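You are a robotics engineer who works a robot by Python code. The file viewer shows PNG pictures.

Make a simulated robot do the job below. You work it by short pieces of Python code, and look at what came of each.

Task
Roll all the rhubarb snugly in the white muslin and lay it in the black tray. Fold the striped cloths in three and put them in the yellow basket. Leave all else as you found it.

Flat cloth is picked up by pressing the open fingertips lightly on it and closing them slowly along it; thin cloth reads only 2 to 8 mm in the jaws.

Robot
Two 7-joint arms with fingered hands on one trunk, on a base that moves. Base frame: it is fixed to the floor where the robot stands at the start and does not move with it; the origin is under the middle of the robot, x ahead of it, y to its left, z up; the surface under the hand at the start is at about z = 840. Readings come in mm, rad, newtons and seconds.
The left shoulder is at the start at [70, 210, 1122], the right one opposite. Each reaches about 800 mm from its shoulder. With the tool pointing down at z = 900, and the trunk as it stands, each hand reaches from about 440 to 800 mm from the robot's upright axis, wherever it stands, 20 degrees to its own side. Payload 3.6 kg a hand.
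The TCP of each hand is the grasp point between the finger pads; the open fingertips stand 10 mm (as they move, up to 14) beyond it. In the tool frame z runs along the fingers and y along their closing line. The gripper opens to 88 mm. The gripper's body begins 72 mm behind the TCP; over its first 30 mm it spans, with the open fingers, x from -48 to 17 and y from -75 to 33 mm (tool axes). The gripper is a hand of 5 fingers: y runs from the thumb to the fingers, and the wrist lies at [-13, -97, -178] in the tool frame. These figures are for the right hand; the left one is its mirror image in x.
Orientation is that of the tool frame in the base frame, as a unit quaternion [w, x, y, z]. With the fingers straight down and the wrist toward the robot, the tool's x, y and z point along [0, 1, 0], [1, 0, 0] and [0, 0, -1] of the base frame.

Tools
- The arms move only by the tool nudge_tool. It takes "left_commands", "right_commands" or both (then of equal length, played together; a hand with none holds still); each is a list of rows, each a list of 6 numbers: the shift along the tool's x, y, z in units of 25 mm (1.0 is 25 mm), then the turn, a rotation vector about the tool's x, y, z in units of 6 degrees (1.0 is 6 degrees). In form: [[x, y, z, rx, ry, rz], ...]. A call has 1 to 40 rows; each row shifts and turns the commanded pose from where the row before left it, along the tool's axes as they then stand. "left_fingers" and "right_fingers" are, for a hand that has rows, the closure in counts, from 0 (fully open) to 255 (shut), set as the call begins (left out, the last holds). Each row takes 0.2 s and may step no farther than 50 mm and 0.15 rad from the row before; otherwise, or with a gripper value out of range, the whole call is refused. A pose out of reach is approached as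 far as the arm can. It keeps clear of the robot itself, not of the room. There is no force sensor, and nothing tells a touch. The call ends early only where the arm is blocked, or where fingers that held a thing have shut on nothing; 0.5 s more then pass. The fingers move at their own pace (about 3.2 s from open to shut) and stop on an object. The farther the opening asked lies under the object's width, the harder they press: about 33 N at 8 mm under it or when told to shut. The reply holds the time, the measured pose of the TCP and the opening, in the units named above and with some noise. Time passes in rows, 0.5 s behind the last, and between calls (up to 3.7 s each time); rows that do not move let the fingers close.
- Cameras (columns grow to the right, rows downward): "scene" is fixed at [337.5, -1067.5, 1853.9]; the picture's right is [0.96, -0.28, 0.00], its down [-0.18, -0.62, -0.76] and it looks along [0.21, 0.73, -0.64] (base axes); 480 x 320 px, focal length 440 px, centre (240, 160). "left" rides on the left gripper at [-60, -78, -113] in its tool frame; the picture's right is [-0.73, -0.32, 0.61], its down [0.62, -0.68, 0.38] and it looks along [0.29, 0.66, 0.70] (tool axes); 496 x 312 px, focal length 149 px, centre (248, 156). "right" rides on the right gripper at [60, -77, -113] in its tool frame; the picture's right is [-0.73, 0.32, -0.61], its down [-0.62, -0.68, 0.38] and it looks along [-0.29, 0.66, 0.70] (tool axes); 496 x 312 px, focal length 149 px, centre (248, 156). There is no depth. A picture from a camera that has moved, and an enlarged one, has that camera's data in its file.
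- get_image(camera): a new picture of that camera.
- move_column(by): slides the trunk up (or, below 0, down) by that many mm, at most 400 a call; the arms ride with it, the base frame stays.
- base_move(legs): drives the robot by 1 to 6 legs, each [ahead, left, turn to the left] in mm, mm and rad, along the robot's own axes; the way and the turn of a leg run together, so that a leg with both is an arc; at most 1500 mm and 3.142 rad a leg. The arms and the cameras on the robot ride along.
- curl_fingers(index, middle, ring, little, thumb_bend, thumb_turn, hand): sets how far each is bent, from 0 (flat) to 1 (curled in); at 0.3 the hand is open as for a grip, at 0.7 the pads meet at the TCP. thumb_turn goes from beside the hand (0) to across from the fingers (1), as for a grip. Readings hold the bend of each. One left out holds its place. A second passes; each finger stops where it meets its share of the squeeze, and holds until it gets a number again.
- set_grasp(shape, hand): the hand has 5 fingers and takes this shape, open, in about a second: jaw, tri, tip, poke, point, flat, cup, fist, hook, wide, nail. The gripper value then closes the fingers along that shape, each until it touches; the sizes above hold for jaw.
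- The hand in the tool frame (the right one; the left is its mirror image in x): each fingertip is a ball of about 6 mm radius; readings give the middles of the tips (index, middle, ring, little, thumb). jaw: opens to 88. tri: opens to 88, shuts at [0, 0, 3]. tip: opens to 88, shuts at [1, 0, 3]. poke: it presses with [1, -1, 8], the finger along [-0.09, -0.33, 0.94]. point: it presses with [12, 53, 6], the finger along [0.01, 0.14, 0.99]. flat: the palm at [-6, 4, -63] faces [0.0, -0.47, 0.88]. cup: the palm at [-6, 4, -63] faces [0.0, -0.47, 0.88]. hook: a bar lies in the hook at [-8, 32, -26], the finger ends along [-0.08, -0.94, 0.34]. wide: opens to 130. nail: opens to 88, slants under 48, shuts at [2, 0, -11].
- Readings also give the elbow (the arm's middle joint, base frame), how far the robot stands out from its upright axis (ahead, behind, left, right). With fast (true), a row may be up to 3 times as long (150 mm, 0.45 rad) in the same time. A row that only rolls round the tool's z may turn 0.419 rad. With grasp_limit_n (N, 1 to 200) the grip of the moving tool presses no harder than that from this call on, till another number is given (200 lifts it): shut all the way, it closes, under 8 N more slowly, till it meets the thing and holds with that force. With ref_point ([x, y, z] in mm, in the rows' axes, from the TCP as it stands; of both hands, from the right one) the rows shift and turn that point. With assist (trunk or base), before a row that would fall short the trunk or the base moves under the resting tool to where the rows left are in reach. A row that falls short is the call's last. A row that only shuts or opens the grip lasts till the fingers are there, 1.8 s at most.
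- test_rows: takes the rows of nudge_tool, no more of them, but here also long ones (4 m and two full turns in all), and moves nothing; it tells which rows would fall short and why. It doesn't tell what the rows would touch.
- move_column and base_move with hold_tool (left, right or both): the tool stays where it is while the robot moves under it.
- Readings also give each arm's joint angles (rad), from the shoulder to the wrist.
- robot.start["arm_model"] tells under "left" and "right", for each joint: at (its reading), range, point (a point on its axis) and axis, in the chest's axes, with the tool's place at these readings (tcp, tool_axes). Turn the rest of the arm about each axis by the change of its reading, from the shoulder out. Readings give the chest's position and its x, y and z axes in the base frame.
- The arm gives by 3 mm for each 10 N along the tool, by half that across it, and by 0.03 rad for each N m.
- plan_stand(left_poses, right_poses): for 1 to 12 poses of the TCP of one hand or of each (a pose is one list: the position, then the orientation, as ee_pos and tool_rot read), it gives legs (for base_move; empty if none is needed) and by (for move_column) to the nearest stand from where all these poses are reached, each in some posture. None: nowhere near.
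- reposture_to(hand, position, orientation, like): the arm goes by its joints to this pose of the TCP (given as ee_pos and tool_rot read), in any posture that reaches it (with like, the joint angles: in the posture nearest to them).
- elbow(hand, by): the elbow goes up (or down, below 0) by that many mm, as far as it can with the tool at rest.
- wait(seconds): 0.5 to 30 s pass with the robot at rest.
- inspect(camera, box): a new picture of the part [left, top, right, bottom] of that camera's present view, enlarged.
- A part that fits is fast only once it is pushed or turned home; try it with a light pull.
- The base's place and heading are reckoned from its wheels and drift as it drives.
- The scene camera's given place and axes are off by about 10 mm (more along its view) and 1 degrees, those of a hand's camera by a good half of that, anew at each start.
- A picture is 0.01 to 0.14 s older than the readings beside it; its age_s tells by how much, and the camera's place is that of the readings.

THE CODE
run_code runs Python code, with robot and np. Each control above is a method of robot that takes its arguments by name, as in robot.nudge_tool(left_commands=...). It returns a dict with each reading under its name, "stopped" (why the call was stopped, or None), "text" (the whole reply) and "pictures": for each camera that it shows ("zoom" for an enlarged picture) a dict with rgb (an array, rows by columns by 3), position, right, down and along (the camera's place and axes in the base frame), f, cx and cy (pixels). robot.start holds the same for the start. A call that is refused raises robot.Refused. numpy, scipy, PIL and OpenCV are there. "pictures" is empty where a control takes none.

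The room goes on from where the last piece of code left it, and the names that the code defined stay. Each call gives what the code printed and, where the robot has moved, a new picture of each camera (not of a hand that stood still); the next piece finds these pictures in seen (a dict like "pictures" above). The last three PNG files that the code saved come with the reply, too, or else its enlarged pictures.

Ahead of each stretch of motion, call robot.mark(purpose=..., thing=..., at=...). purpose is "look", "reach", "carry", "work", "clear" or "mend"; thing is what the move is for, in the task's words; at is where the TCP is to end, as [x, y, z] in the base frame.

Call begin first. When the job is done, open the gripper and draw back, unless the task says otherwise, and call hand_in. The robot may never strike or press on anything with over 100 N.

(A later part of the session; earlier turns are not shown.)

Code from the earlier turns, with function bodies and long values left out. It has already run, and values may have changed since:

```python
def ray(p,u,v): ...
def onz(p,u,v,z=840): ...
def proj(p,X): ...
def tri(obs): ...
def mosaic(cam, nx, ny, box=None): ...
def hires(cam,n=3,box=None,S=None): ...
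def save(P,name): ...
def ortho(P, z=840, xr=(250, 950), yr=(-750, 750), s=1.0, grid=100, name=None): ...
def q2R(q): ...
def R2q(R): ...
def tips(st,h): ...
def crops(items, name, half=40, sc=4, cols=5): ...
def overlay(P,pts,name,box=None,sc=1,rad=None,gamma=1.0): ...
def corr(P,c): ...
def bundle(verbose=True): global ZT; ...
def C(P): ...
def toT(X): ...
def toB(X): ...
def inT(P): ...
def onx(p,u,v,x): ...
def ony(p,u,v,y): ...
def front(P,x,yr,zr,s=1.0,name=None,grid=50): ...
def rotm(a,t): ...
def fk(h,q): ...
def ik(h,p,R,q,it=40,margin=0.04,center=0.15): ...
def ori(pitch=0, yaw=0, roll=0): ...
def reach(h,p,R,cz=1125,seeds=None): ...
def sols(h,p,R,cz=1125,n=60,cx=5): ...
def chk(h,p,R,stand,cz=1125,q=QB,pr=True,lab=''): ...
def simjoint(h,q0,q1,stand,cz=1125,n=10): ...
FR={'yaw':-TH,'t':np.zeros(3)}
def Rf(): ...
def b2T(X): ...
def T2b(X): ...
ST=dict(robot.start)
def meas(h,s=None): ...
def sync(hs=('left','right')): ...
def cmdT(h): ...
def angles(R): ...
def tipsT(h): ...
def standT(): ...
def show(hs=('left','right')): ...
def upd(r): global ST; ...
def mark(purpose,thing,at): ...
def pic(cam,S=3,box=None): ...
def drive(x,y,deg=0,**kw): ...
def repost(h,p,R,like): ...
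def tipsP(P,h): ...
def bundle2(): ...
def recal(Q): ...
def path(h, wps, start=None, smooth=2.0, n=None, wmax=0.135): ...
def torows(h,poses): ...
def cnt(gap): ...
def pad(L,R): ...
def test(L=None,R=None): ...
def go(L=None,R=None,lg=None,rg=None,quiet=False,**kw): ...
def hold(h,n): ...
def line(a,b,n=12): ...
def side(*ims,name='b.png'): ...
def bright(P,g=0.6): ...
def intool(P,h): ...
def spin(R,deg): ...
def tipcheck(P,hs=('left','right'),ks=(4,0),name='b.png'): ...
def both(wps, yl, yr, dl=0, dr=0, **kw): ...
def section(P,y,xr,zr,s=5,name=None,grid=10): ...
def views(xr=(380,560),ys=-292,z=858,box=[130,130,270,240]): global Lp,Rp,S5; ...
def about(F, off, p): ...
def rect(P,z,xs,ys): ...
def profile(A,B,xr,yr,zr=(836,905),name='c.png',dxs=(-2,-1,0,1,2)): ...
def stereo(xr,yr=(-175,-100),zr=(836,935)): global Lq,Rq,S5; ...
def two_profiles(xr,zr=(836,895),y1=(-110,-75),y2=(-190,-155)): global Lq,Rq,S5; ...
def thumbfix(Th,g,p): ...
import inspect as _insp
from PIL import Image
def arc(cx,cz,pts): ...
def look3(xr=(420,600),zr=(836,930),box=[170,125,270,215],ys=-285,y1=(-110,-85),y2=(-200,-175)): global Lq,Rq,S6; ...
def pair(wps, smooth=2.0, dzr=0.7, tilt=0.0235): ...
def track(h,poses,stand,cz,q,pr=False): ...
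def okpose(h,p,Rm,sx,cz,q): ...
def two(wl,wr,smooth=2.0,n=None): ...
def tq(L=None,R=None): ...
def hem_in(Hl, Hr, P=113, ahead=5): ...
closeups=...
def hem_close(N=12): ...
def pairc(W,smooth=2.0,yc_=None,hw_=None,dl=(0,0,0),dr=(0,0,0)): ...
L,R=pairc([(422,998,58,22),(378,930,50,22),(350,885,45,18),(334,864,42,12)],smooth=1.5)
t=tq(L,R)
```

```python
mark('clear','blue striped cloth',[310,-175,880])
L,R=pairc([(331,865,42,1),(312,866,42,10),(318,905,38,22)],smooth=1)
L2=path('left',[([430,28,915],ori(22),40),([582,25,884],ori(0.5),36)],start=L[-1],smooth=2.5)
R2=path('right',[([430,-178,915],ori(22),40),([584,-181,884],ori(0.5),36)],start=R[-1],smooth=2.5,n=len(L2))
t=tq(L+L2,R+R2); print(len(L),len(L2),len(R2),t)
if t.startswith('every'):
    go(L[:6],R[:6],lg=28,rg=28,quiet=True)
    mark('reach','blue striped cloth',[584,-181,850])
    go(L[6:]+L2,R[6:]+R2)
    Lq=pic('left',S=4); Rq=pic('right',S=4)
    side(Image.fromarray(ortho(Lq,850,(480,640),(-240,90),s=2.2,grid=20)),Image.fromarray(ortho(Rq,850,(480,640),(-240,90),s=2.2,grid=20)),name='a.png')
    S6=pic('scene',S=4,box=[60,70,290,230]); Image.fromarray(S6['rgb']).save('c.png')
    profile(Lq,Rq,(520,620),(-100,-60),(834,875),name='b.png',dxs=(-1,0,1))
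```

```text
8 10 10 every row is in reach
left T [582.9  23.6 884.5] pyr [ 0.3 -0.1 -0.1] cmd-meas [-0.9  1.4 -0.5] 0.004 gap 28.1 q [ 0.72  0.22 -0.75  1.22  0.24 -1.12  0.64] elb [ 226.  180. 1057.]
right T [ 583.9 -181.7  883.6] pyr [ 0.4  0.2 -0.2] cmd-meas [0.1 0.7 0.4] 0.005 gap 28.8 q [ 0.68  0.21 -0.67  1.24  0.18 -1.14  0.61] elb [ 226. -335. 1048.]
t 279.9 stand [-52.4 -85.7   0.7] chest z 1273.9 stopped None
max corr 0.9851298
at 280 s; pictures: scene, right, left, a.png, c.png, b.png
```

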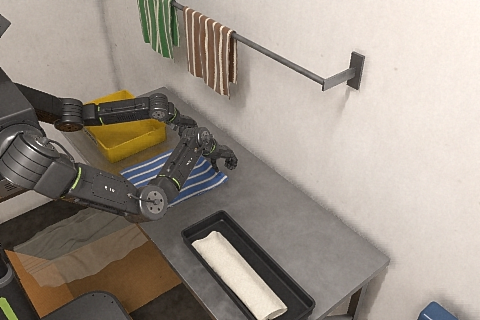

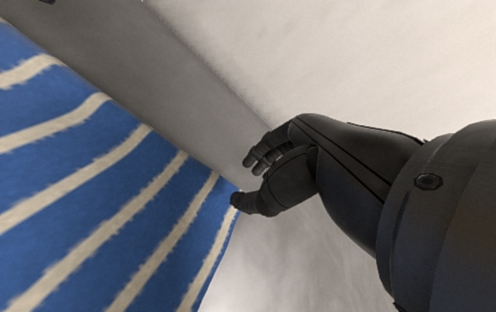

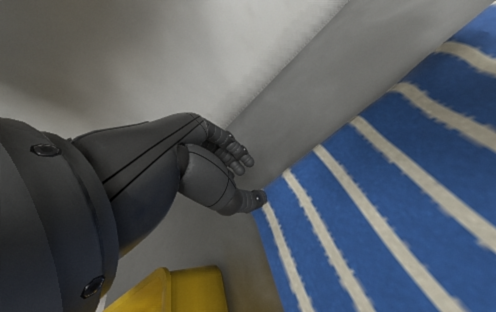

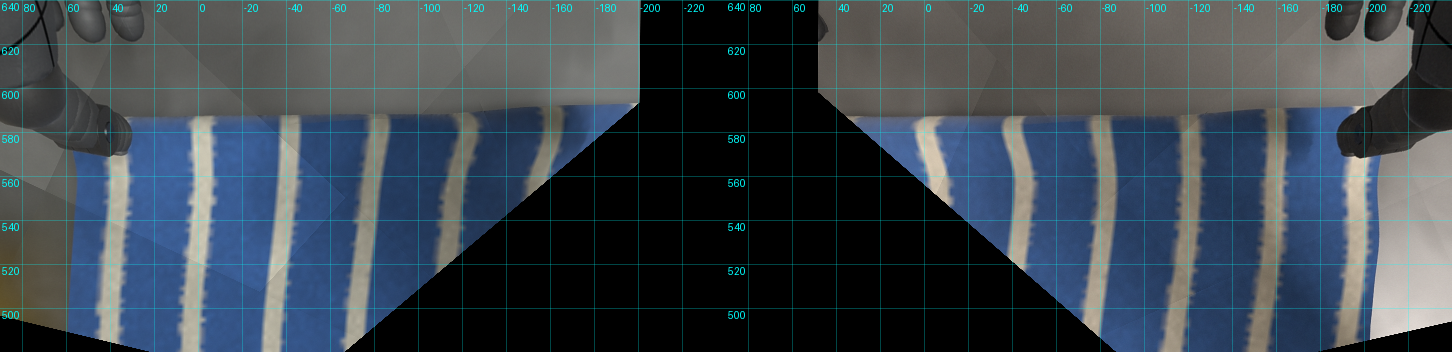

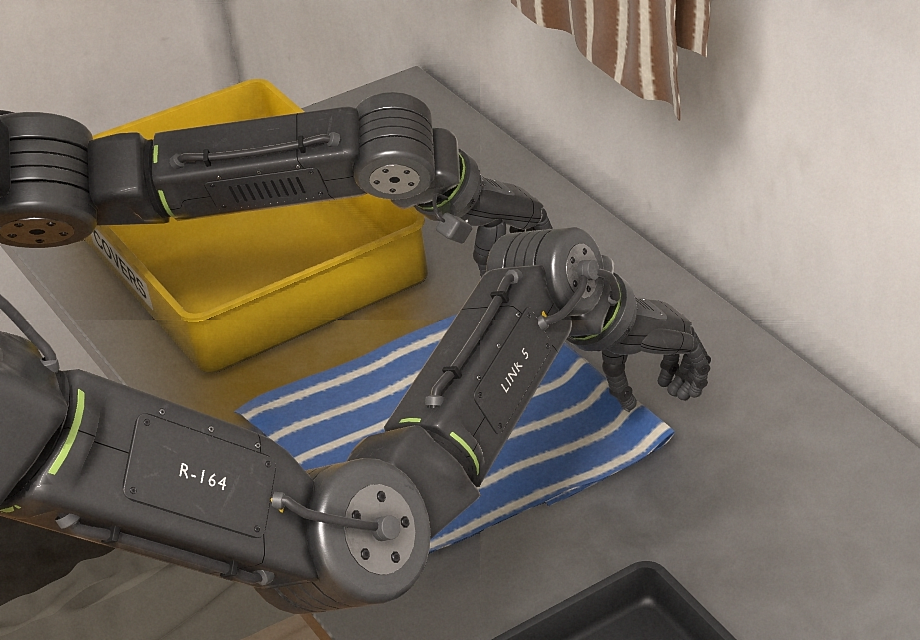

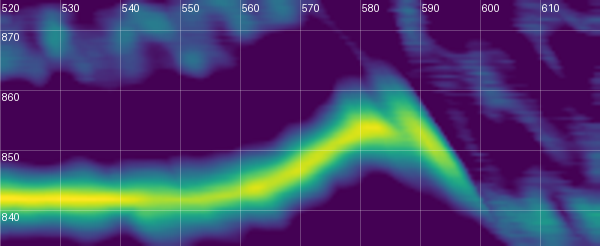

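```python
def fold_pinch(xl,yl,xr,yr,z=850.0,N=12):
    L,R=two([([xl-4,yl,z+10],ori(0.5),16),([xl-4,yl,z-0.3],ori(0.5),8)],[([xr-4,yr,z+10],ori(0.5),16),([xr-4,yr,z+0.5],ori(0.5),8)],smooth=1.5)
    go(L,R); print(tipsT('left')[[0,1,4]].round(1).tolist(),tipsT('right')[[0,1,4]].round(1).tolist())
    L,R=two([([xl-14,yl,z-0.3],None,2),('hold',1)],[([xr-14,yr,z+0.5],None,2),('hold',1)],smooth=1)
    go(L,R,lg=0,rg=0,grasp_limit_n=N); print(ST['left_fingertips'],ST['right_fingertips'])
fold_pinch(585,29,589,-176)
mark('carry','blue striped cloth',[545,-176,915])
L,R=two([([545,29,915],ori(8),20)],[([547,-176,915],ori(8),20)])
go(L,R)
closeups()
S6=pic('scene',S=6,box=[140,110,260,220]); Image.fromarray(S6['rgb']).save('c.png')
```

```text
left T [582.1  27.7 851. ] pyr [ 0.4 -0.1  0. ] cmd-meas [-1.1  1.3 -1.3] 0.002 gap 28.3 q [ 0.71  0.22 -0.78  1.12  0.23 -1.01  0.65] elb [ 223.  175. 1053.]
right T [ 584.9 -176.8  850.6] pyr [ 0.5  0.1 -0.1] cmd-meas [ 0.1  0.8 -0.1] 0.002 gap 28.8 q [ 0.66  0.17 -0.68  1.12  0.15 -1.03  0.62] elb [ 224. -323. 1045.]
t 281.3 stand [-52.3 -85.8   0.7] chest z 1274.6 stopped None
[[603.0, 22.5, 847.8], [602.8, 37.0, 847.3], [562.1, 27.6, 849.1]] [[605.1, -171.8, 848.0], [605.7, -185.7, 847.3], [564.0, -176.9, 848.7]]
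left T [572.5  26.9 852.3] pyr [ 0.5 -0.  -0.1] cmd-meas [-1.5  2.1 -2.6] 0.002 gap 0.0 q [ 0.68  0.23 -0.78  1.18  0.22 -1.03  0.67] elb [ 217.  181. 1048.]
right T [ 574.7 -176.9  851.1] pyr [0.5 0.1 0.1] cmd-meas [ 0.3  0.9 -0.6] 0.002 gap 0.0 q [ 0.64  0.18 -0.68  1.18  0.14 -1.06  0.63] elb [ 217. -328. 1039.]
t 283.3 stand [-52.3 -85.8   0.7] chest z 1274.5 stopped None
[[-3.6, 3.6, 3.2], [10.5, 0.6, 3.6], [22.9, -0.7, -0.3], [35.6, 0.4, -11.4], [0.0, -6.9, 4.1]] [[3.8, 2.8, 4.2], [-9.5, 0.7, 4.1], [-23.5, -1.4, 0.3], [-36.0, 0.1, -10.1], [-0.7, -7.1, 3.7]]
left T [546.   27.5 914.9] pyr [ 7.9  0.  -0.2] cmd-meas [-1.   1.5  0.1] 0.003 gap 0.0 q [ 0.59  0.34 -0.75  1.57  0.12 -1.18  0.75] elb [ 191.  215. 1037.]
right T [ 547.2 -176.6  915. ] pyr [ 8.1 -0.1  0.1] cmd-meas [-0.2  0.6 -0. ] 0.004 gap 0.0 q [ 0.54  0.29 -0.68  1.58  0.06 -1.21  0.72] elb [ 192. -361. 1026.]
t 285.0 stand [-52.3 -85.8   0.7] chest z 1274.2 stopped None
at 285 s; pictures: scene, right, left, b.png, c.png
```

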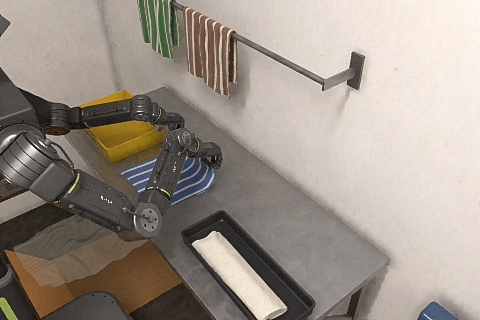

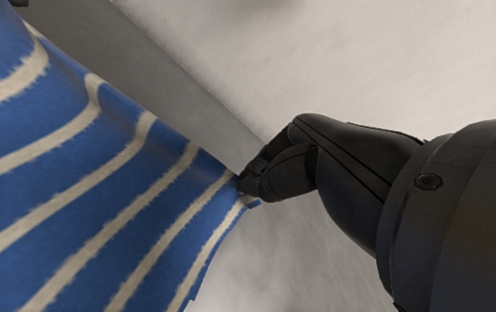

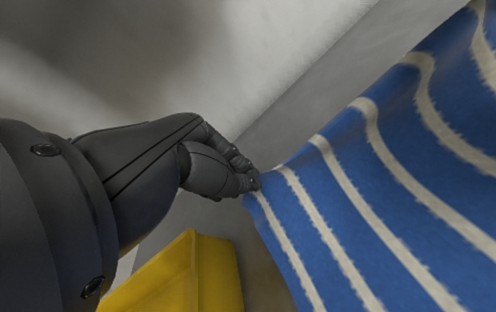

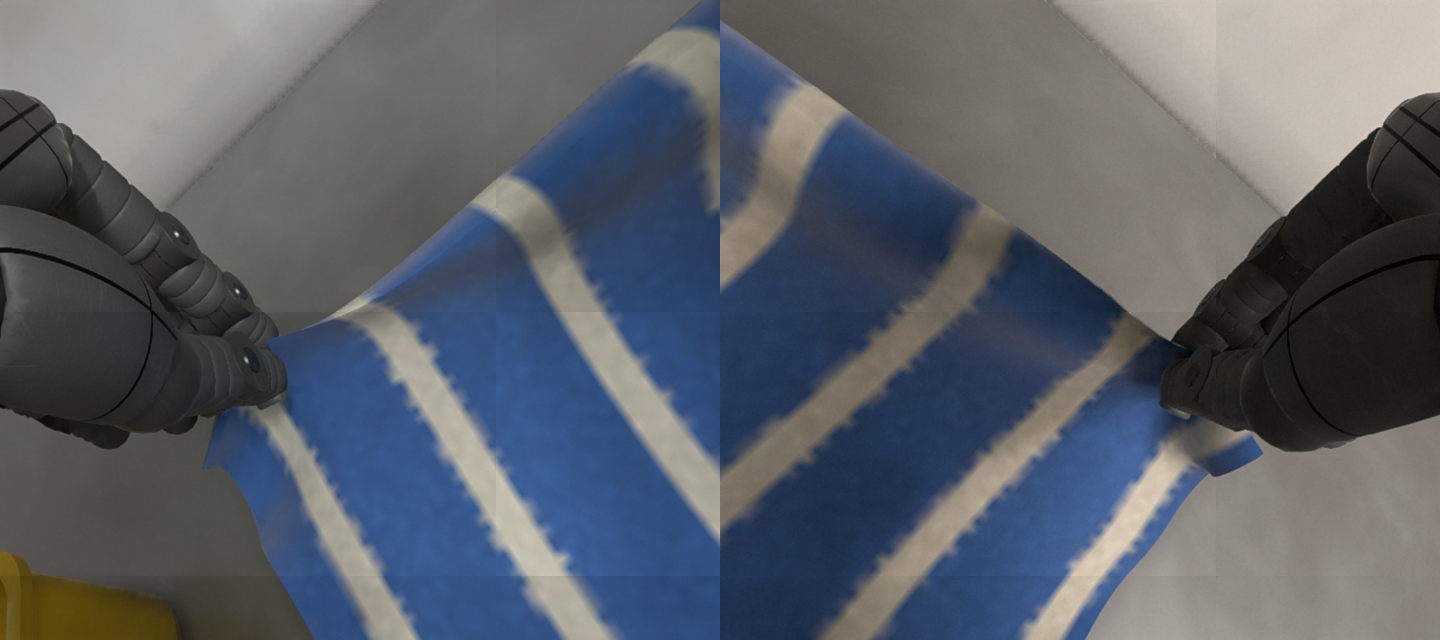

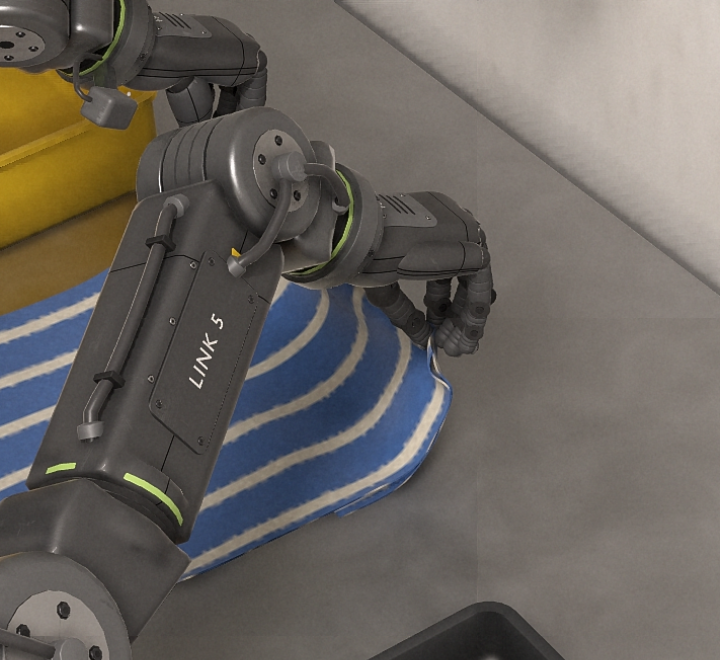

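```python
cands=[]
def scan(name,o,d=0):
    if isinstance(o,dict):
        if 'rgb' in o and 'position' in o: cands.append((name,o))
        elif d<2:
            for k,v in o.items(): scan(f'{name}[{k}]',v,d+1)
    elif isinstance(o,(list,tuple)) and d<2 and len(o)<200:
        for i,v in enumerate(o): scan(f'{name}[{i}]',v,d+1)
for k,v in list(globals().items()):
    if not k.startswith('_') and k not in('cands',): scan(k,v)
good=[]
for n,P in cands:
    if P['position'][2]>1700: continue
    isT='raw' in P
    for q in ([-150,500,100],[-400,400,100],[0,700,100]):
        X=np.array(q,float) if isT else T2b(q)
        if (X-P['position'])@P['along']>0:
            u,v=proj(P,X)
            if 0<u<P['rgb'].shape[1] and 0<v<P['rgb'].shape[0]: good.append((n,q,int(u),int(v),P['rgb'].shape))
print(len(cands)); print(good[:30])
import glob,os
print(len(glob.glob('*.png')),sorted(glob.glob('*.png'))[:12])
S=pic('scene',S=4,box=[0,60,240,320]); Image.fromarray(S['rgb']).save('a.png')
```

```text
81
[]
14 ['a.png', 'b.png', 'c.png', 'l0.png', 'ol.png', 'or.png', 'os.png', 'r0.png', 'r1.png', 's0.png', 's2.png', 't1.png']
at 285 s; pictures: a.png
```

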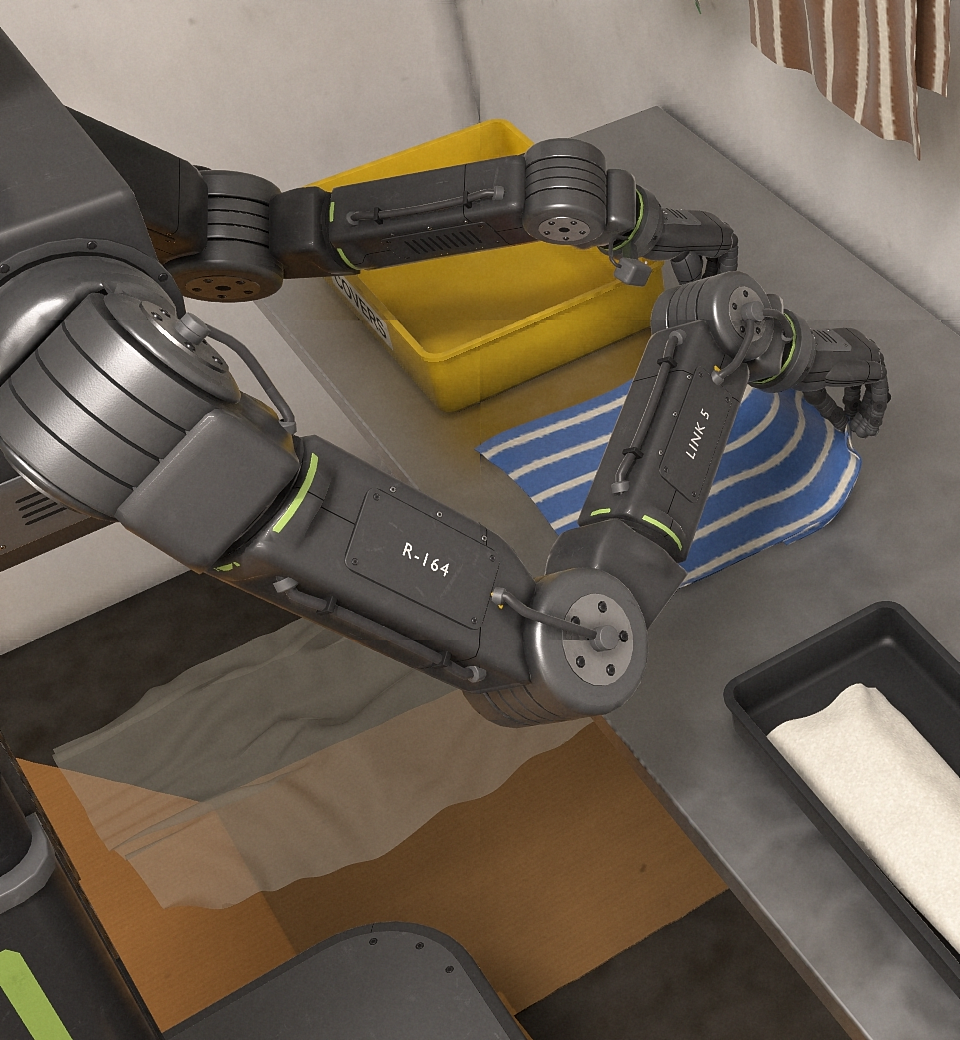

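```python
for z in (200,280,360): print(z,onz(S,400,925,z).round(0))
yc=-73.5; hw=102.5
L,R=pairc([(470,1010,35,32),(440,1110,60,30),(470,1205,75,28)],smooth=2.5)
t=tq(L,R); print(len(L),t)
if t.startswith('every'):
    mark('carry','blue striped cloth',[470,185,1205])
    go(L,R)
    S=pic('scene',S=6,box=[50,70,250,220]); Image.fromarray(S['rgb']).save('c.png')
    ortho(S,916,(270,590),(80,500),s=2.6,grid=20,name='a.png')
```

```text
200 [128. 141. 200.]
280 [118.  80. 280.]
360 [109.  19. 360.]
14 every row is in reach
left T [ 471.3   27.4 1204.7] pyr [75.1  0.1  0. ] cmd-meas [-1.3  1.6  0.3] 0.002 gap 0.0 q [ 0.38  0.5  -0.73  2.3  -0.94 -0.96  1.15] elb [ 132.  259. 1020.]
right T [ 469.9 -177.5 1204.6] pyr [74.8 -0.2 -0.1] cmd-meas [0.1 1.5 0.4] 0.005 gap 0.0 q [ 0.34  0.44 -0.71  2.3  -0.97 -0.96  1.09] elb [ 135. -405. 1009.]
t 288.2 stand [-52.4 -85.7   0.7] chest z 1274.5 stopped None
at 290 s; pictures: scene, right, left, c.png, a.png
```

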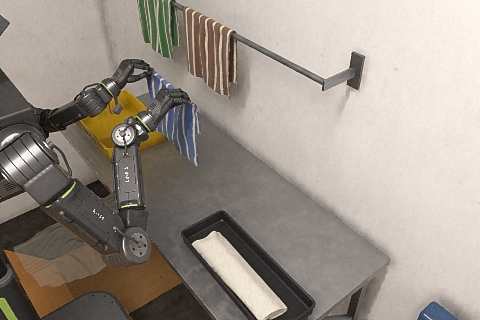

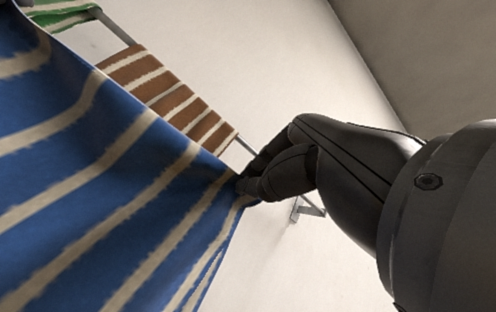

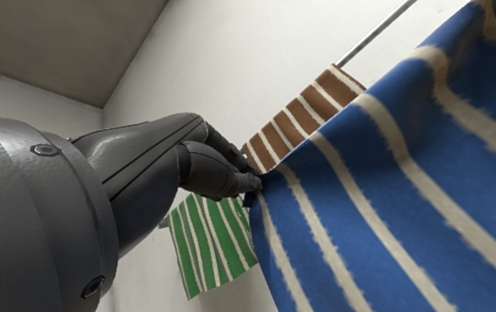

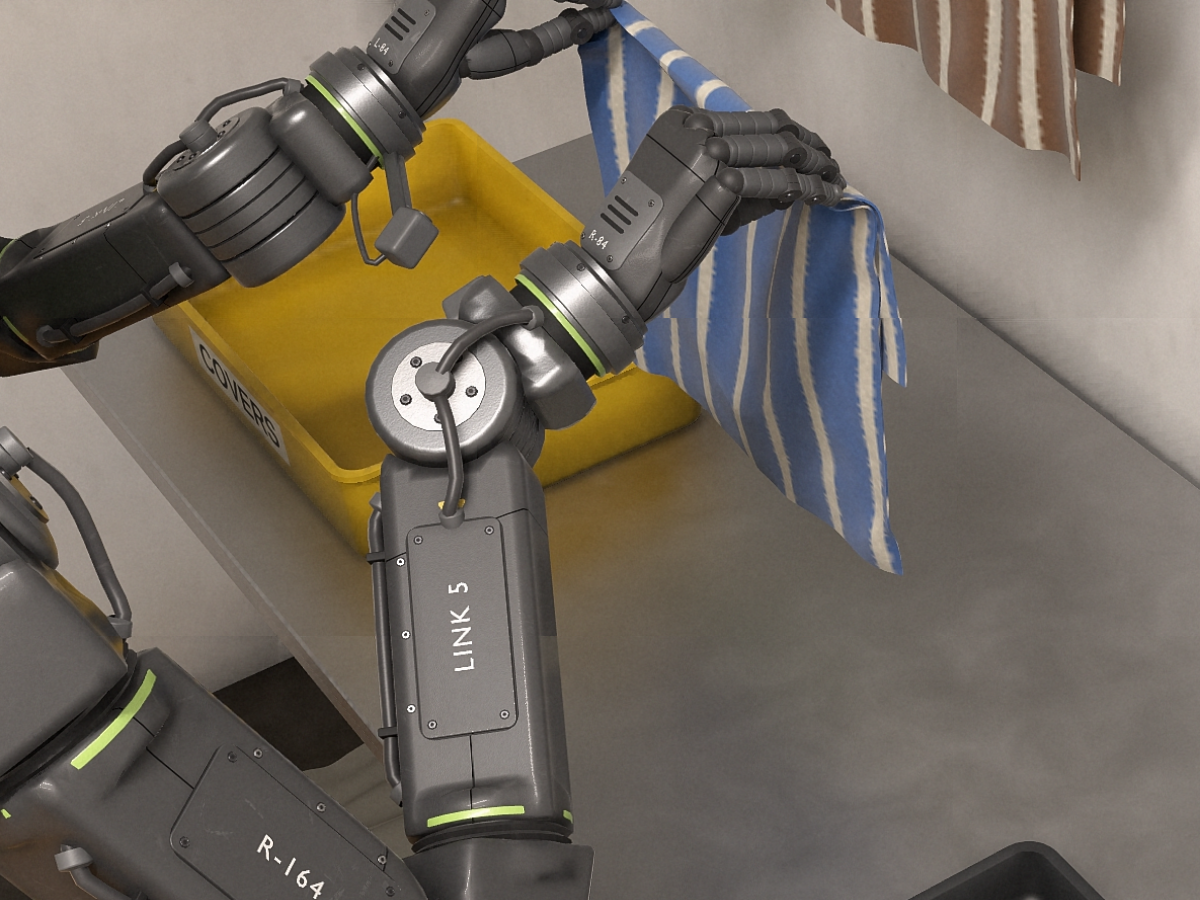

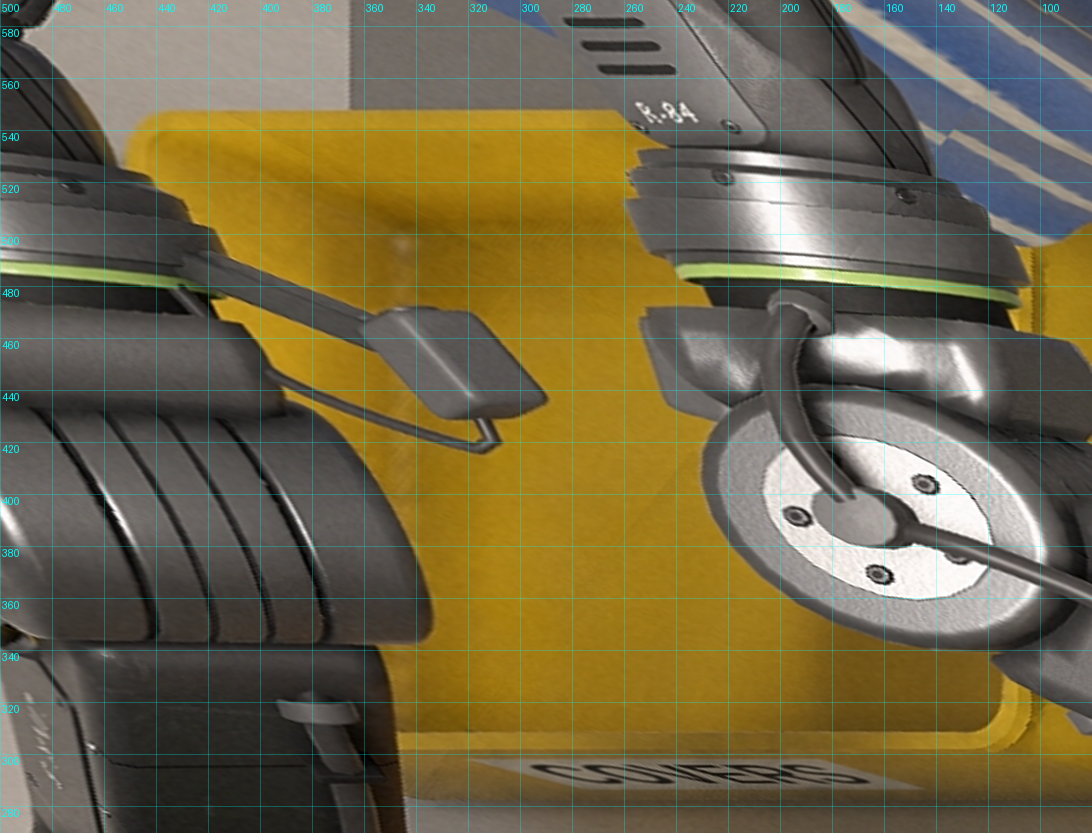

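```python
print(ony(S,900,573,-205).round(0), ony(S,905,385,-205).round(0))
r=drive(-72,200,0.0); show()
yc=283.5
full=[(484,1150,66,24),(484,1108,58,14),(352,972,32,20),(470,868,-15,18)]
L,R=pairc(full); print(tq(L,R))
L,R=pairc([(484,1195,72,24),(484,1130,62,20)],smooth=2.5)
t=tq(L,R); print(len(L),t)
if t.startswith('every'):
    go(L,R)
    S=pic('scene',S=6,box=[20,30,220,190]); Image.fromarray(S['rgb']).save('c.png')
    Lq=pic('left',S=3); Rq=pic('right',S=3)
    side(Image.fromarray(Lq['rgb']).resize((744,468)),Image.fromarray(Rq['rgb']).resize((744,468)),name='b.png')
```

```text
[ 483. -205.  960.] [ 496. -205. 1077.]
left T [ 451.9  295.9 1204.8] pyr [74.9 -0.9 -0. ] cmd-meas [0. 0. 0.] 0.000 gap 0.0 q [ 0.38  0.5  -0.73  2.3  -0.94 -0.97  1.14] elb [ 115.  534. 1020.]
right T [ 447.4   91.4 1204.1] pyr [74.9 -1.1 -0. ] cmd-meas [0. 0. 0.] 0.000 gap 0.0 q [ 0.34  0.44 -0.71  2.31 -0.97 -0.97  1.09] elb [ 108. -129. 1009.]
t 292.4 stand [-79.5 192.9  -0.1] chest z 1274.5 stopped None
right hand would fall short: row 25, 26, 27, 28 (row 25: the arm would meet the robot's body; short by 17.0 mm and 0.087 rad; another posture of the arm reaches the last pose; with assist the robot looks for a place from which the
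10 every row is in reach
left T [ 482.6  387.  1130.6] pyr [61.8 -0.  -0.1] cmd-meas [ 1.4 -1.  -0.6] 0.004 gap 0.0 q [ 0.27  0.75 -0.57  2.22 -0.66 -0.87  1.26] elb [  78.  602. 1051.]
right T [ 482.8  182.4 1130.8] pyr [61.9 -0.  -0. ] cmd-meas [ 1.2 -1.4 -0.8] 0.002 gap 0.0 q [ 0.4   0.17 -0.83  2.02 -0.94 -1.03  1.02] elb [129. -47. 997.]
t 296.1 stand [-79.5 192.9  -0.1] chest z 1274.4 stopped None
at 296 s; pictures: scene, right, left, c.png, b.png
```

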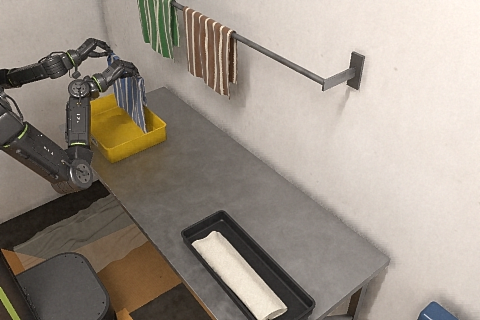

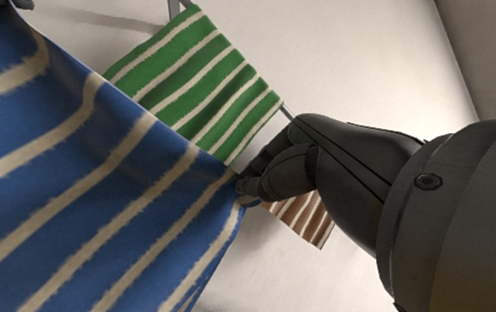

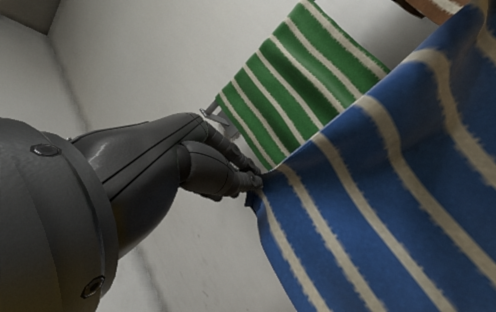

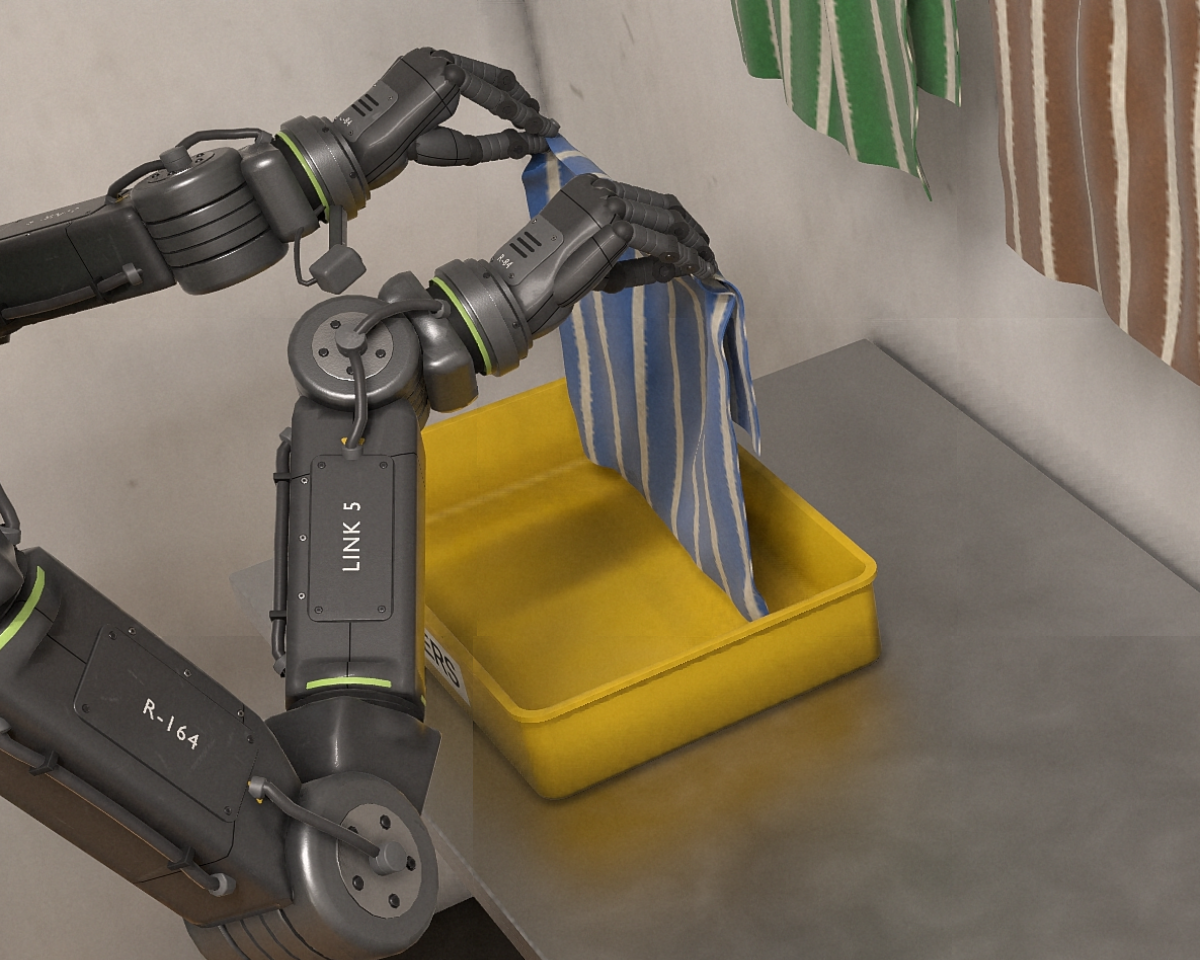

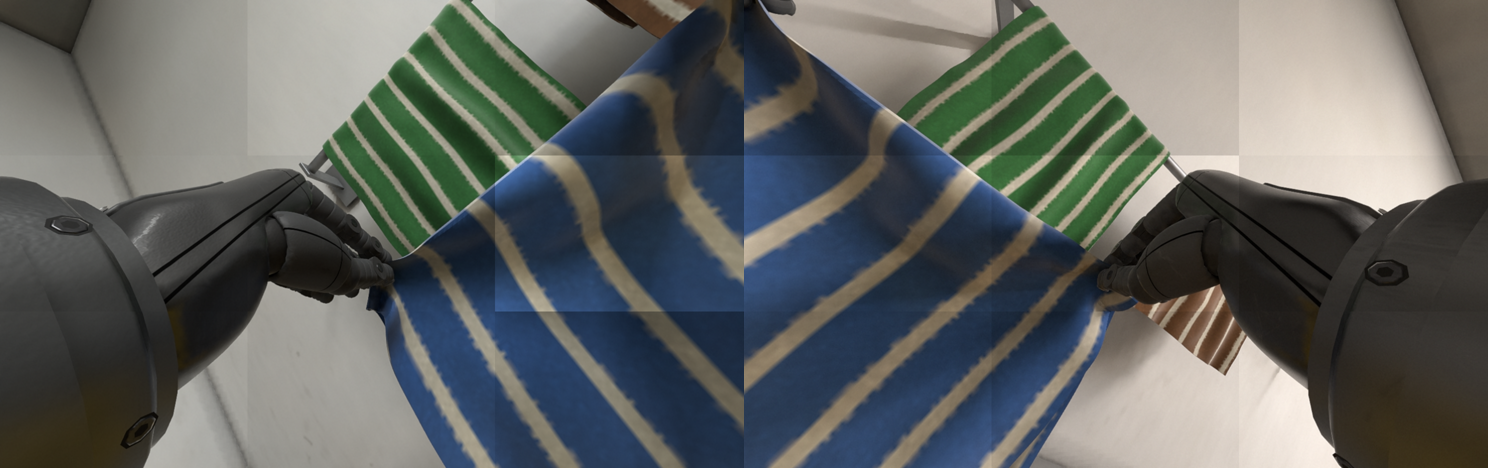

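```python
tipcheck(pic('scene',S=6,box=[60,30,180,110]),name='a.png')
for full in ([(482,1100,56,14),(363,977,30,20),(470,868,-15,18)],[(482,1100,50,14),(363,977,20,20),(470,868,-8,18)],[(482,1100,56,14),(363,977,40,20),(470,868,-15,18)]):
    L,R=pairc(full); print(len(L),tq(L,R))
```

```text
left 4 290.3 136.6
left 0 297.3 127.0
right 4 441.0 261.0
right 0 445.2 243.2
22 right hand would fall short: row 18, 19, 20, 21, 22 (row 18: the arm would meet the robot's body; short by 7.0 mm and 0.035 rad; another posture of the arm reaches the last pose; with assist the robot looks for a place from which 
22 every row is in reach
22 right hand would fall short: row 19, 20, 21, 22 (row 19: the arm would meet the robot's body; short by 4.0 mm and 0.035 rad; another posture of the arm reaches the last pose; with assist the robot looks for a place from which the
at 296 s; pictures: scene, a.png
```

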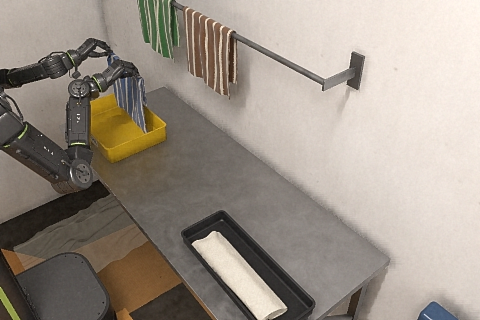

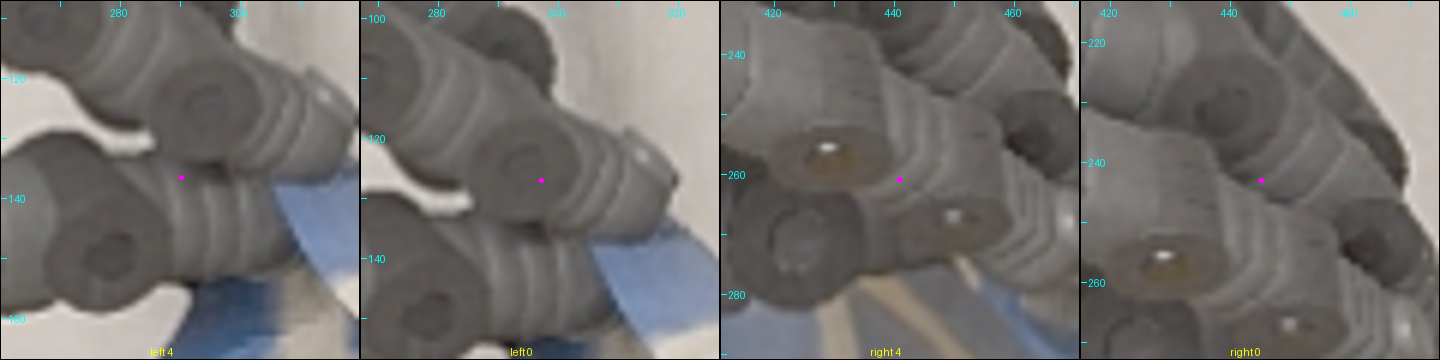

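```python
Sx=pic('scene',S=6,box=[60,30,180,110])
tipcheck(Sx,hs=('left',),ks=(0,1),name='t1.png'); tipcheck(Sx,hs=('right',),ks=(3,2),name='t2.png')
side(Image.open('t1.png'),Image.open('t2.png'),name='a.png')
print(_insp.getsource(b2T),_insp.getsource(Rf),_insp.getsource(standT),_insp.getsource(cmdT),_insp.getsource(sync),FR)
Sg=pic('scene',S=6,box=[130,0,250,110]); Image.fromarray(Sg['rgb']).save('b.png')
Rg=pic('right',S=6,box=[130,0,360,260]); Image.fromarray(Rg['rgb']).save('c.png')
```

```text
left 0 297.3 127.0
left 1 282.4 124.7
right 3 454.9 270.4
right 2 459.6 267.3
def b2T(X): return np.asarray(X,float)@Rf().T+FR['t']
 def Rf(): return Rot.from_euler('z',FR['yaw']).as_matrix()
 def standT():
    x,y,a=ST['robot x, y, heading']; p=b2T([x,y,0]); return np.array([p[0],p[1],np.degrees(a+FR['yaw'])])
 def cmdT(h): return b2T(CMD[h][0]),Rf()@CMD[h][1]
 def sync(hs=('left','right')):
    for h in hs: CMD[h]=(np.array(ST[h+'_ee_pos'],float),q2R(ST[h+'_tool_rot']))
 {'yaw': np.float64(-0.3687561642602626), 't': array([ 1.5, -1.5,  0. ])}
at 296 s; pictures: a.png, b.png, c.png
```

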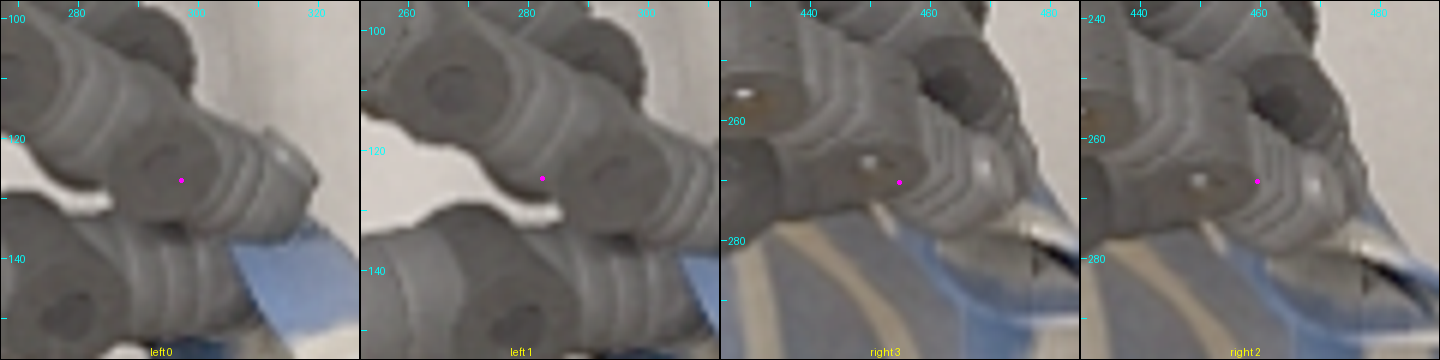

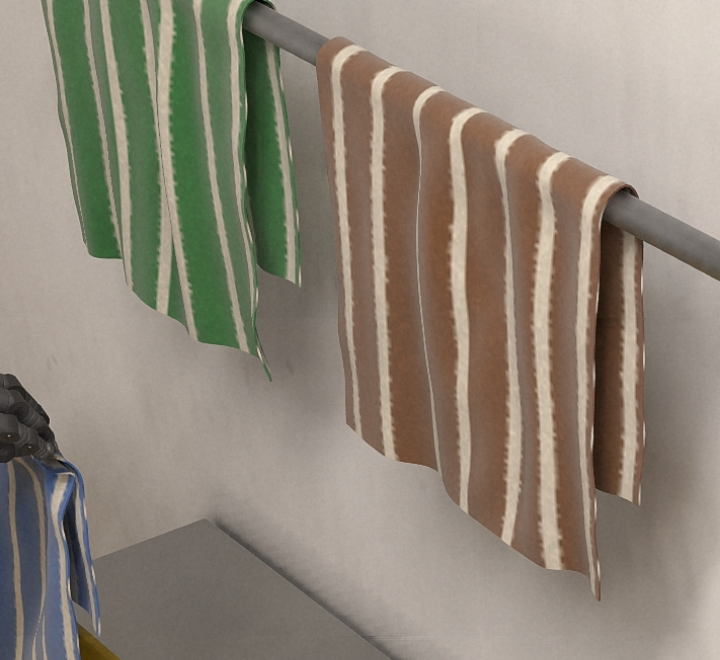

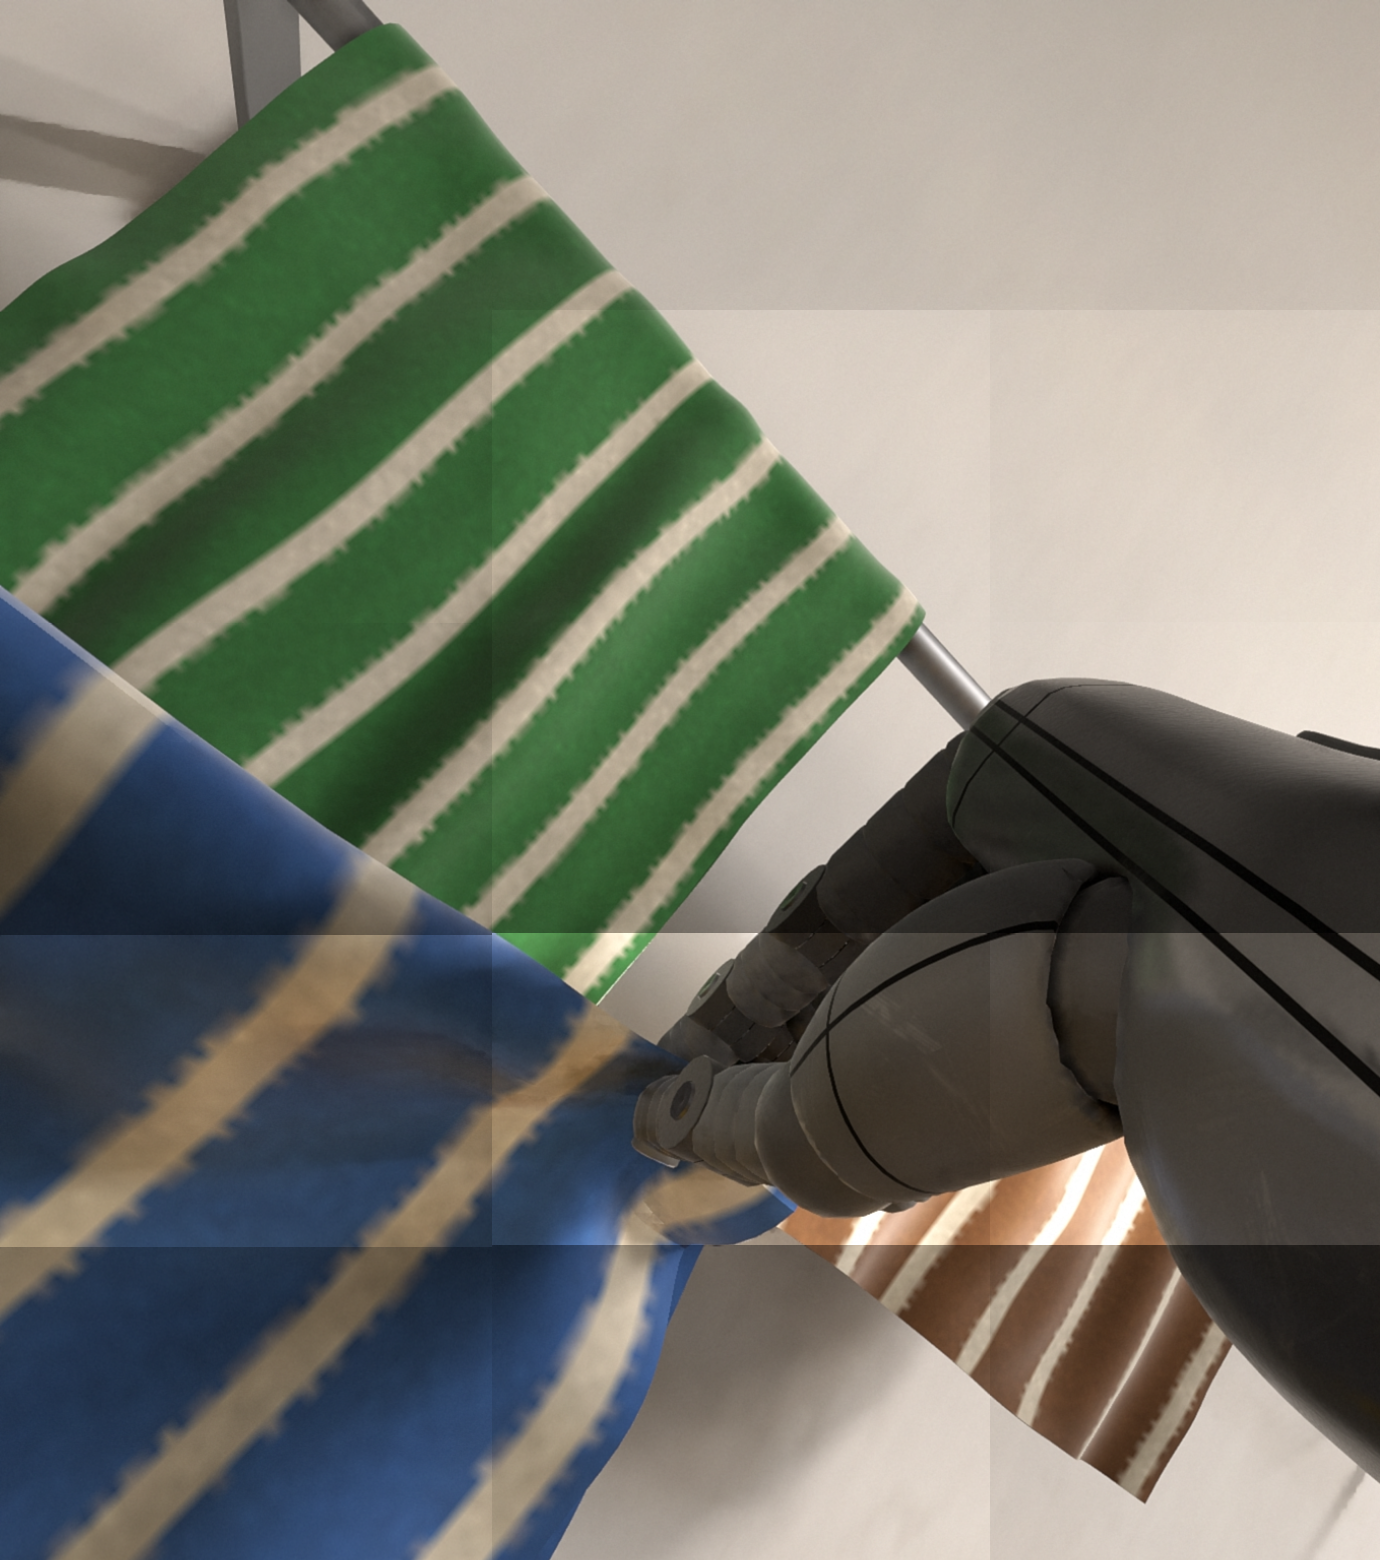

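```python
d1=onz(Sx,311,128.5,tipsT('left')[0][2])-tipsT('left')[0]; d2=onz(Sx,466,270.5,tipsT('right')[3][2])-tipsT('right')[3]
print(d1.round(1),d2.round(1))
print(tri([(Rg,1145,1502),(Sg,601,600)]))
d=(d1+d2)/2; Rg2=dict(Rg); Rg2['position']=Rg['position']+d
print(tri([(Rg2,1145,1502),(Sg,601,600)]), tri([(Rg,1080,1458),(Sg,552,569)]), tri([(Rg2,1080,1458),(Sg,552,569)]))
# rail: x of the silhouette under the hand camera
for P in (Rg,Rg2): print(onz(P,945,665,1340).round(1),onz(P,345,15,1340).round(1))
print(onz(Sg,680,238,1340).round(1),onz(Sg,292,40,1340).round(1))
```

```text
[ 5.7 -7.4  0. ] [ 4.8 -4.1  0. ]
(array([ 636.21840992, -168.87371092, 1124.46805957]), [0.3, 0.3])
(array([ 636.7919373 , -168.15437311, 1124.15438778]), [0.1, 0.1]) (array([ 637.1378279 , -124.35060415, 1122.70380724]), [0.2, 0.2]) (array([ 637.44983148, -123.9316783 , 1122.5043304 ]), [0.3, 0.3])
[ 639.7  131.4 1340. ] [ 641.9  412.9 1340. ]
[ 645.   125.7 1340. ] [ 647.1  407.2 1340. ]
[ 649.7 -220.5 1340. ] [ 644.5  107.6 1340. ]
at 296 s; pictures: none, as the robot has not moved
```

```python
FR['t']=FR['t']+np.array([5.5,-5,0]); show()
yc=284
mark('work','blue striped cloth',[468,181,866])
W1=[(484,1100,50,12),(363,977,20,19),('hold',1)]
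W2=[(405,930,8,16)]
L,R=pairc(W1+W2+[(468,866,-10,16)],smooth=1.5); print(len(L),tq(L,R))
L,R=pairc(W1+W2,smooth=1.5); t=tq(L,R); print(len(L),t)
if t.startswith('every'):
    go(L,R)
    S=pic('scene',S=6,box=[40,50,200,190]); Image.fromarray(S['rgb']).save('c.png')
    Lq=pic('left',S=3); Rq=pic('right',S=3)
    side(Image.fromarray(Lq['rgb']).resize((744,468)),Image.fromarray(Rq['rgb']).resize((744,468)),name='b.png')
    side(Image.fromarray(ortho(Lq,845,(290,560),(100,470),s=1.9,grid=20)),Image.fromarray(ortho(Rq,845,(290,560),(100,470),s=1.9,grid=20)),name='a.png')
```

```text
left T [ 488.1  382.  1130.6] pyr [61.8 -0.  -0.1] cmd-meas [ 1.4 -1.  -0.6] 0.004 gap 0.0 q [ 0.27  0.75 -0.57  2.22 -0.66 -0.87  1.26] elb [  84.  597. 1051.]
right T [ 488.3  177.4 1130.8] pyr [61.9 -0.  -0. ] cmd-meas [ 1.2 -1.4 -0.8] 0.002 gap 0.0 q [ 0.4   0.17 -0.83  2.02 -0.94 -1.03  1.02] elb [134. -52. 997.]
t 296.1 stand [-74.  187.9  -0.1] chest z 1274.4 stopped None
24 right hand would fall short: row 20, 21, 22, 23, 24 (row 20: the arm would meet the robot's body; short by 15.0 mm and 0.052 rad; another posture of the arm reaches the last pose; with assist the robot looks for a place from which
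19 every row is in reach
left T [403.9 387.6 930.6] pyr [ 7.9 -0.1  0. ] cmd-meas [ 1.1 -1.1 -0.6] 0.003 gap 0.0 q [ 0.3   0.85 -0.73  2.16  0.2  -1.23  0.98] elb [  84.  617. 1071.]
right T [404.3 182.6 930.9] pyr [ 8.   0.2 -0.1] cmd-meas [ 0.7 -1.1 -0.9] 0.004 gap 0.0 q [ 0.12 -0.08 -0.59  1.95 -0.42 -1.41  0.51] elb [ 57.  20. 972.]
t 300.6 stand [-74.  187.9  -0.1] chest z 1274.7 stopped None
at 301 s; pictures: scene, right, left, c.png, b.png, a.png
```

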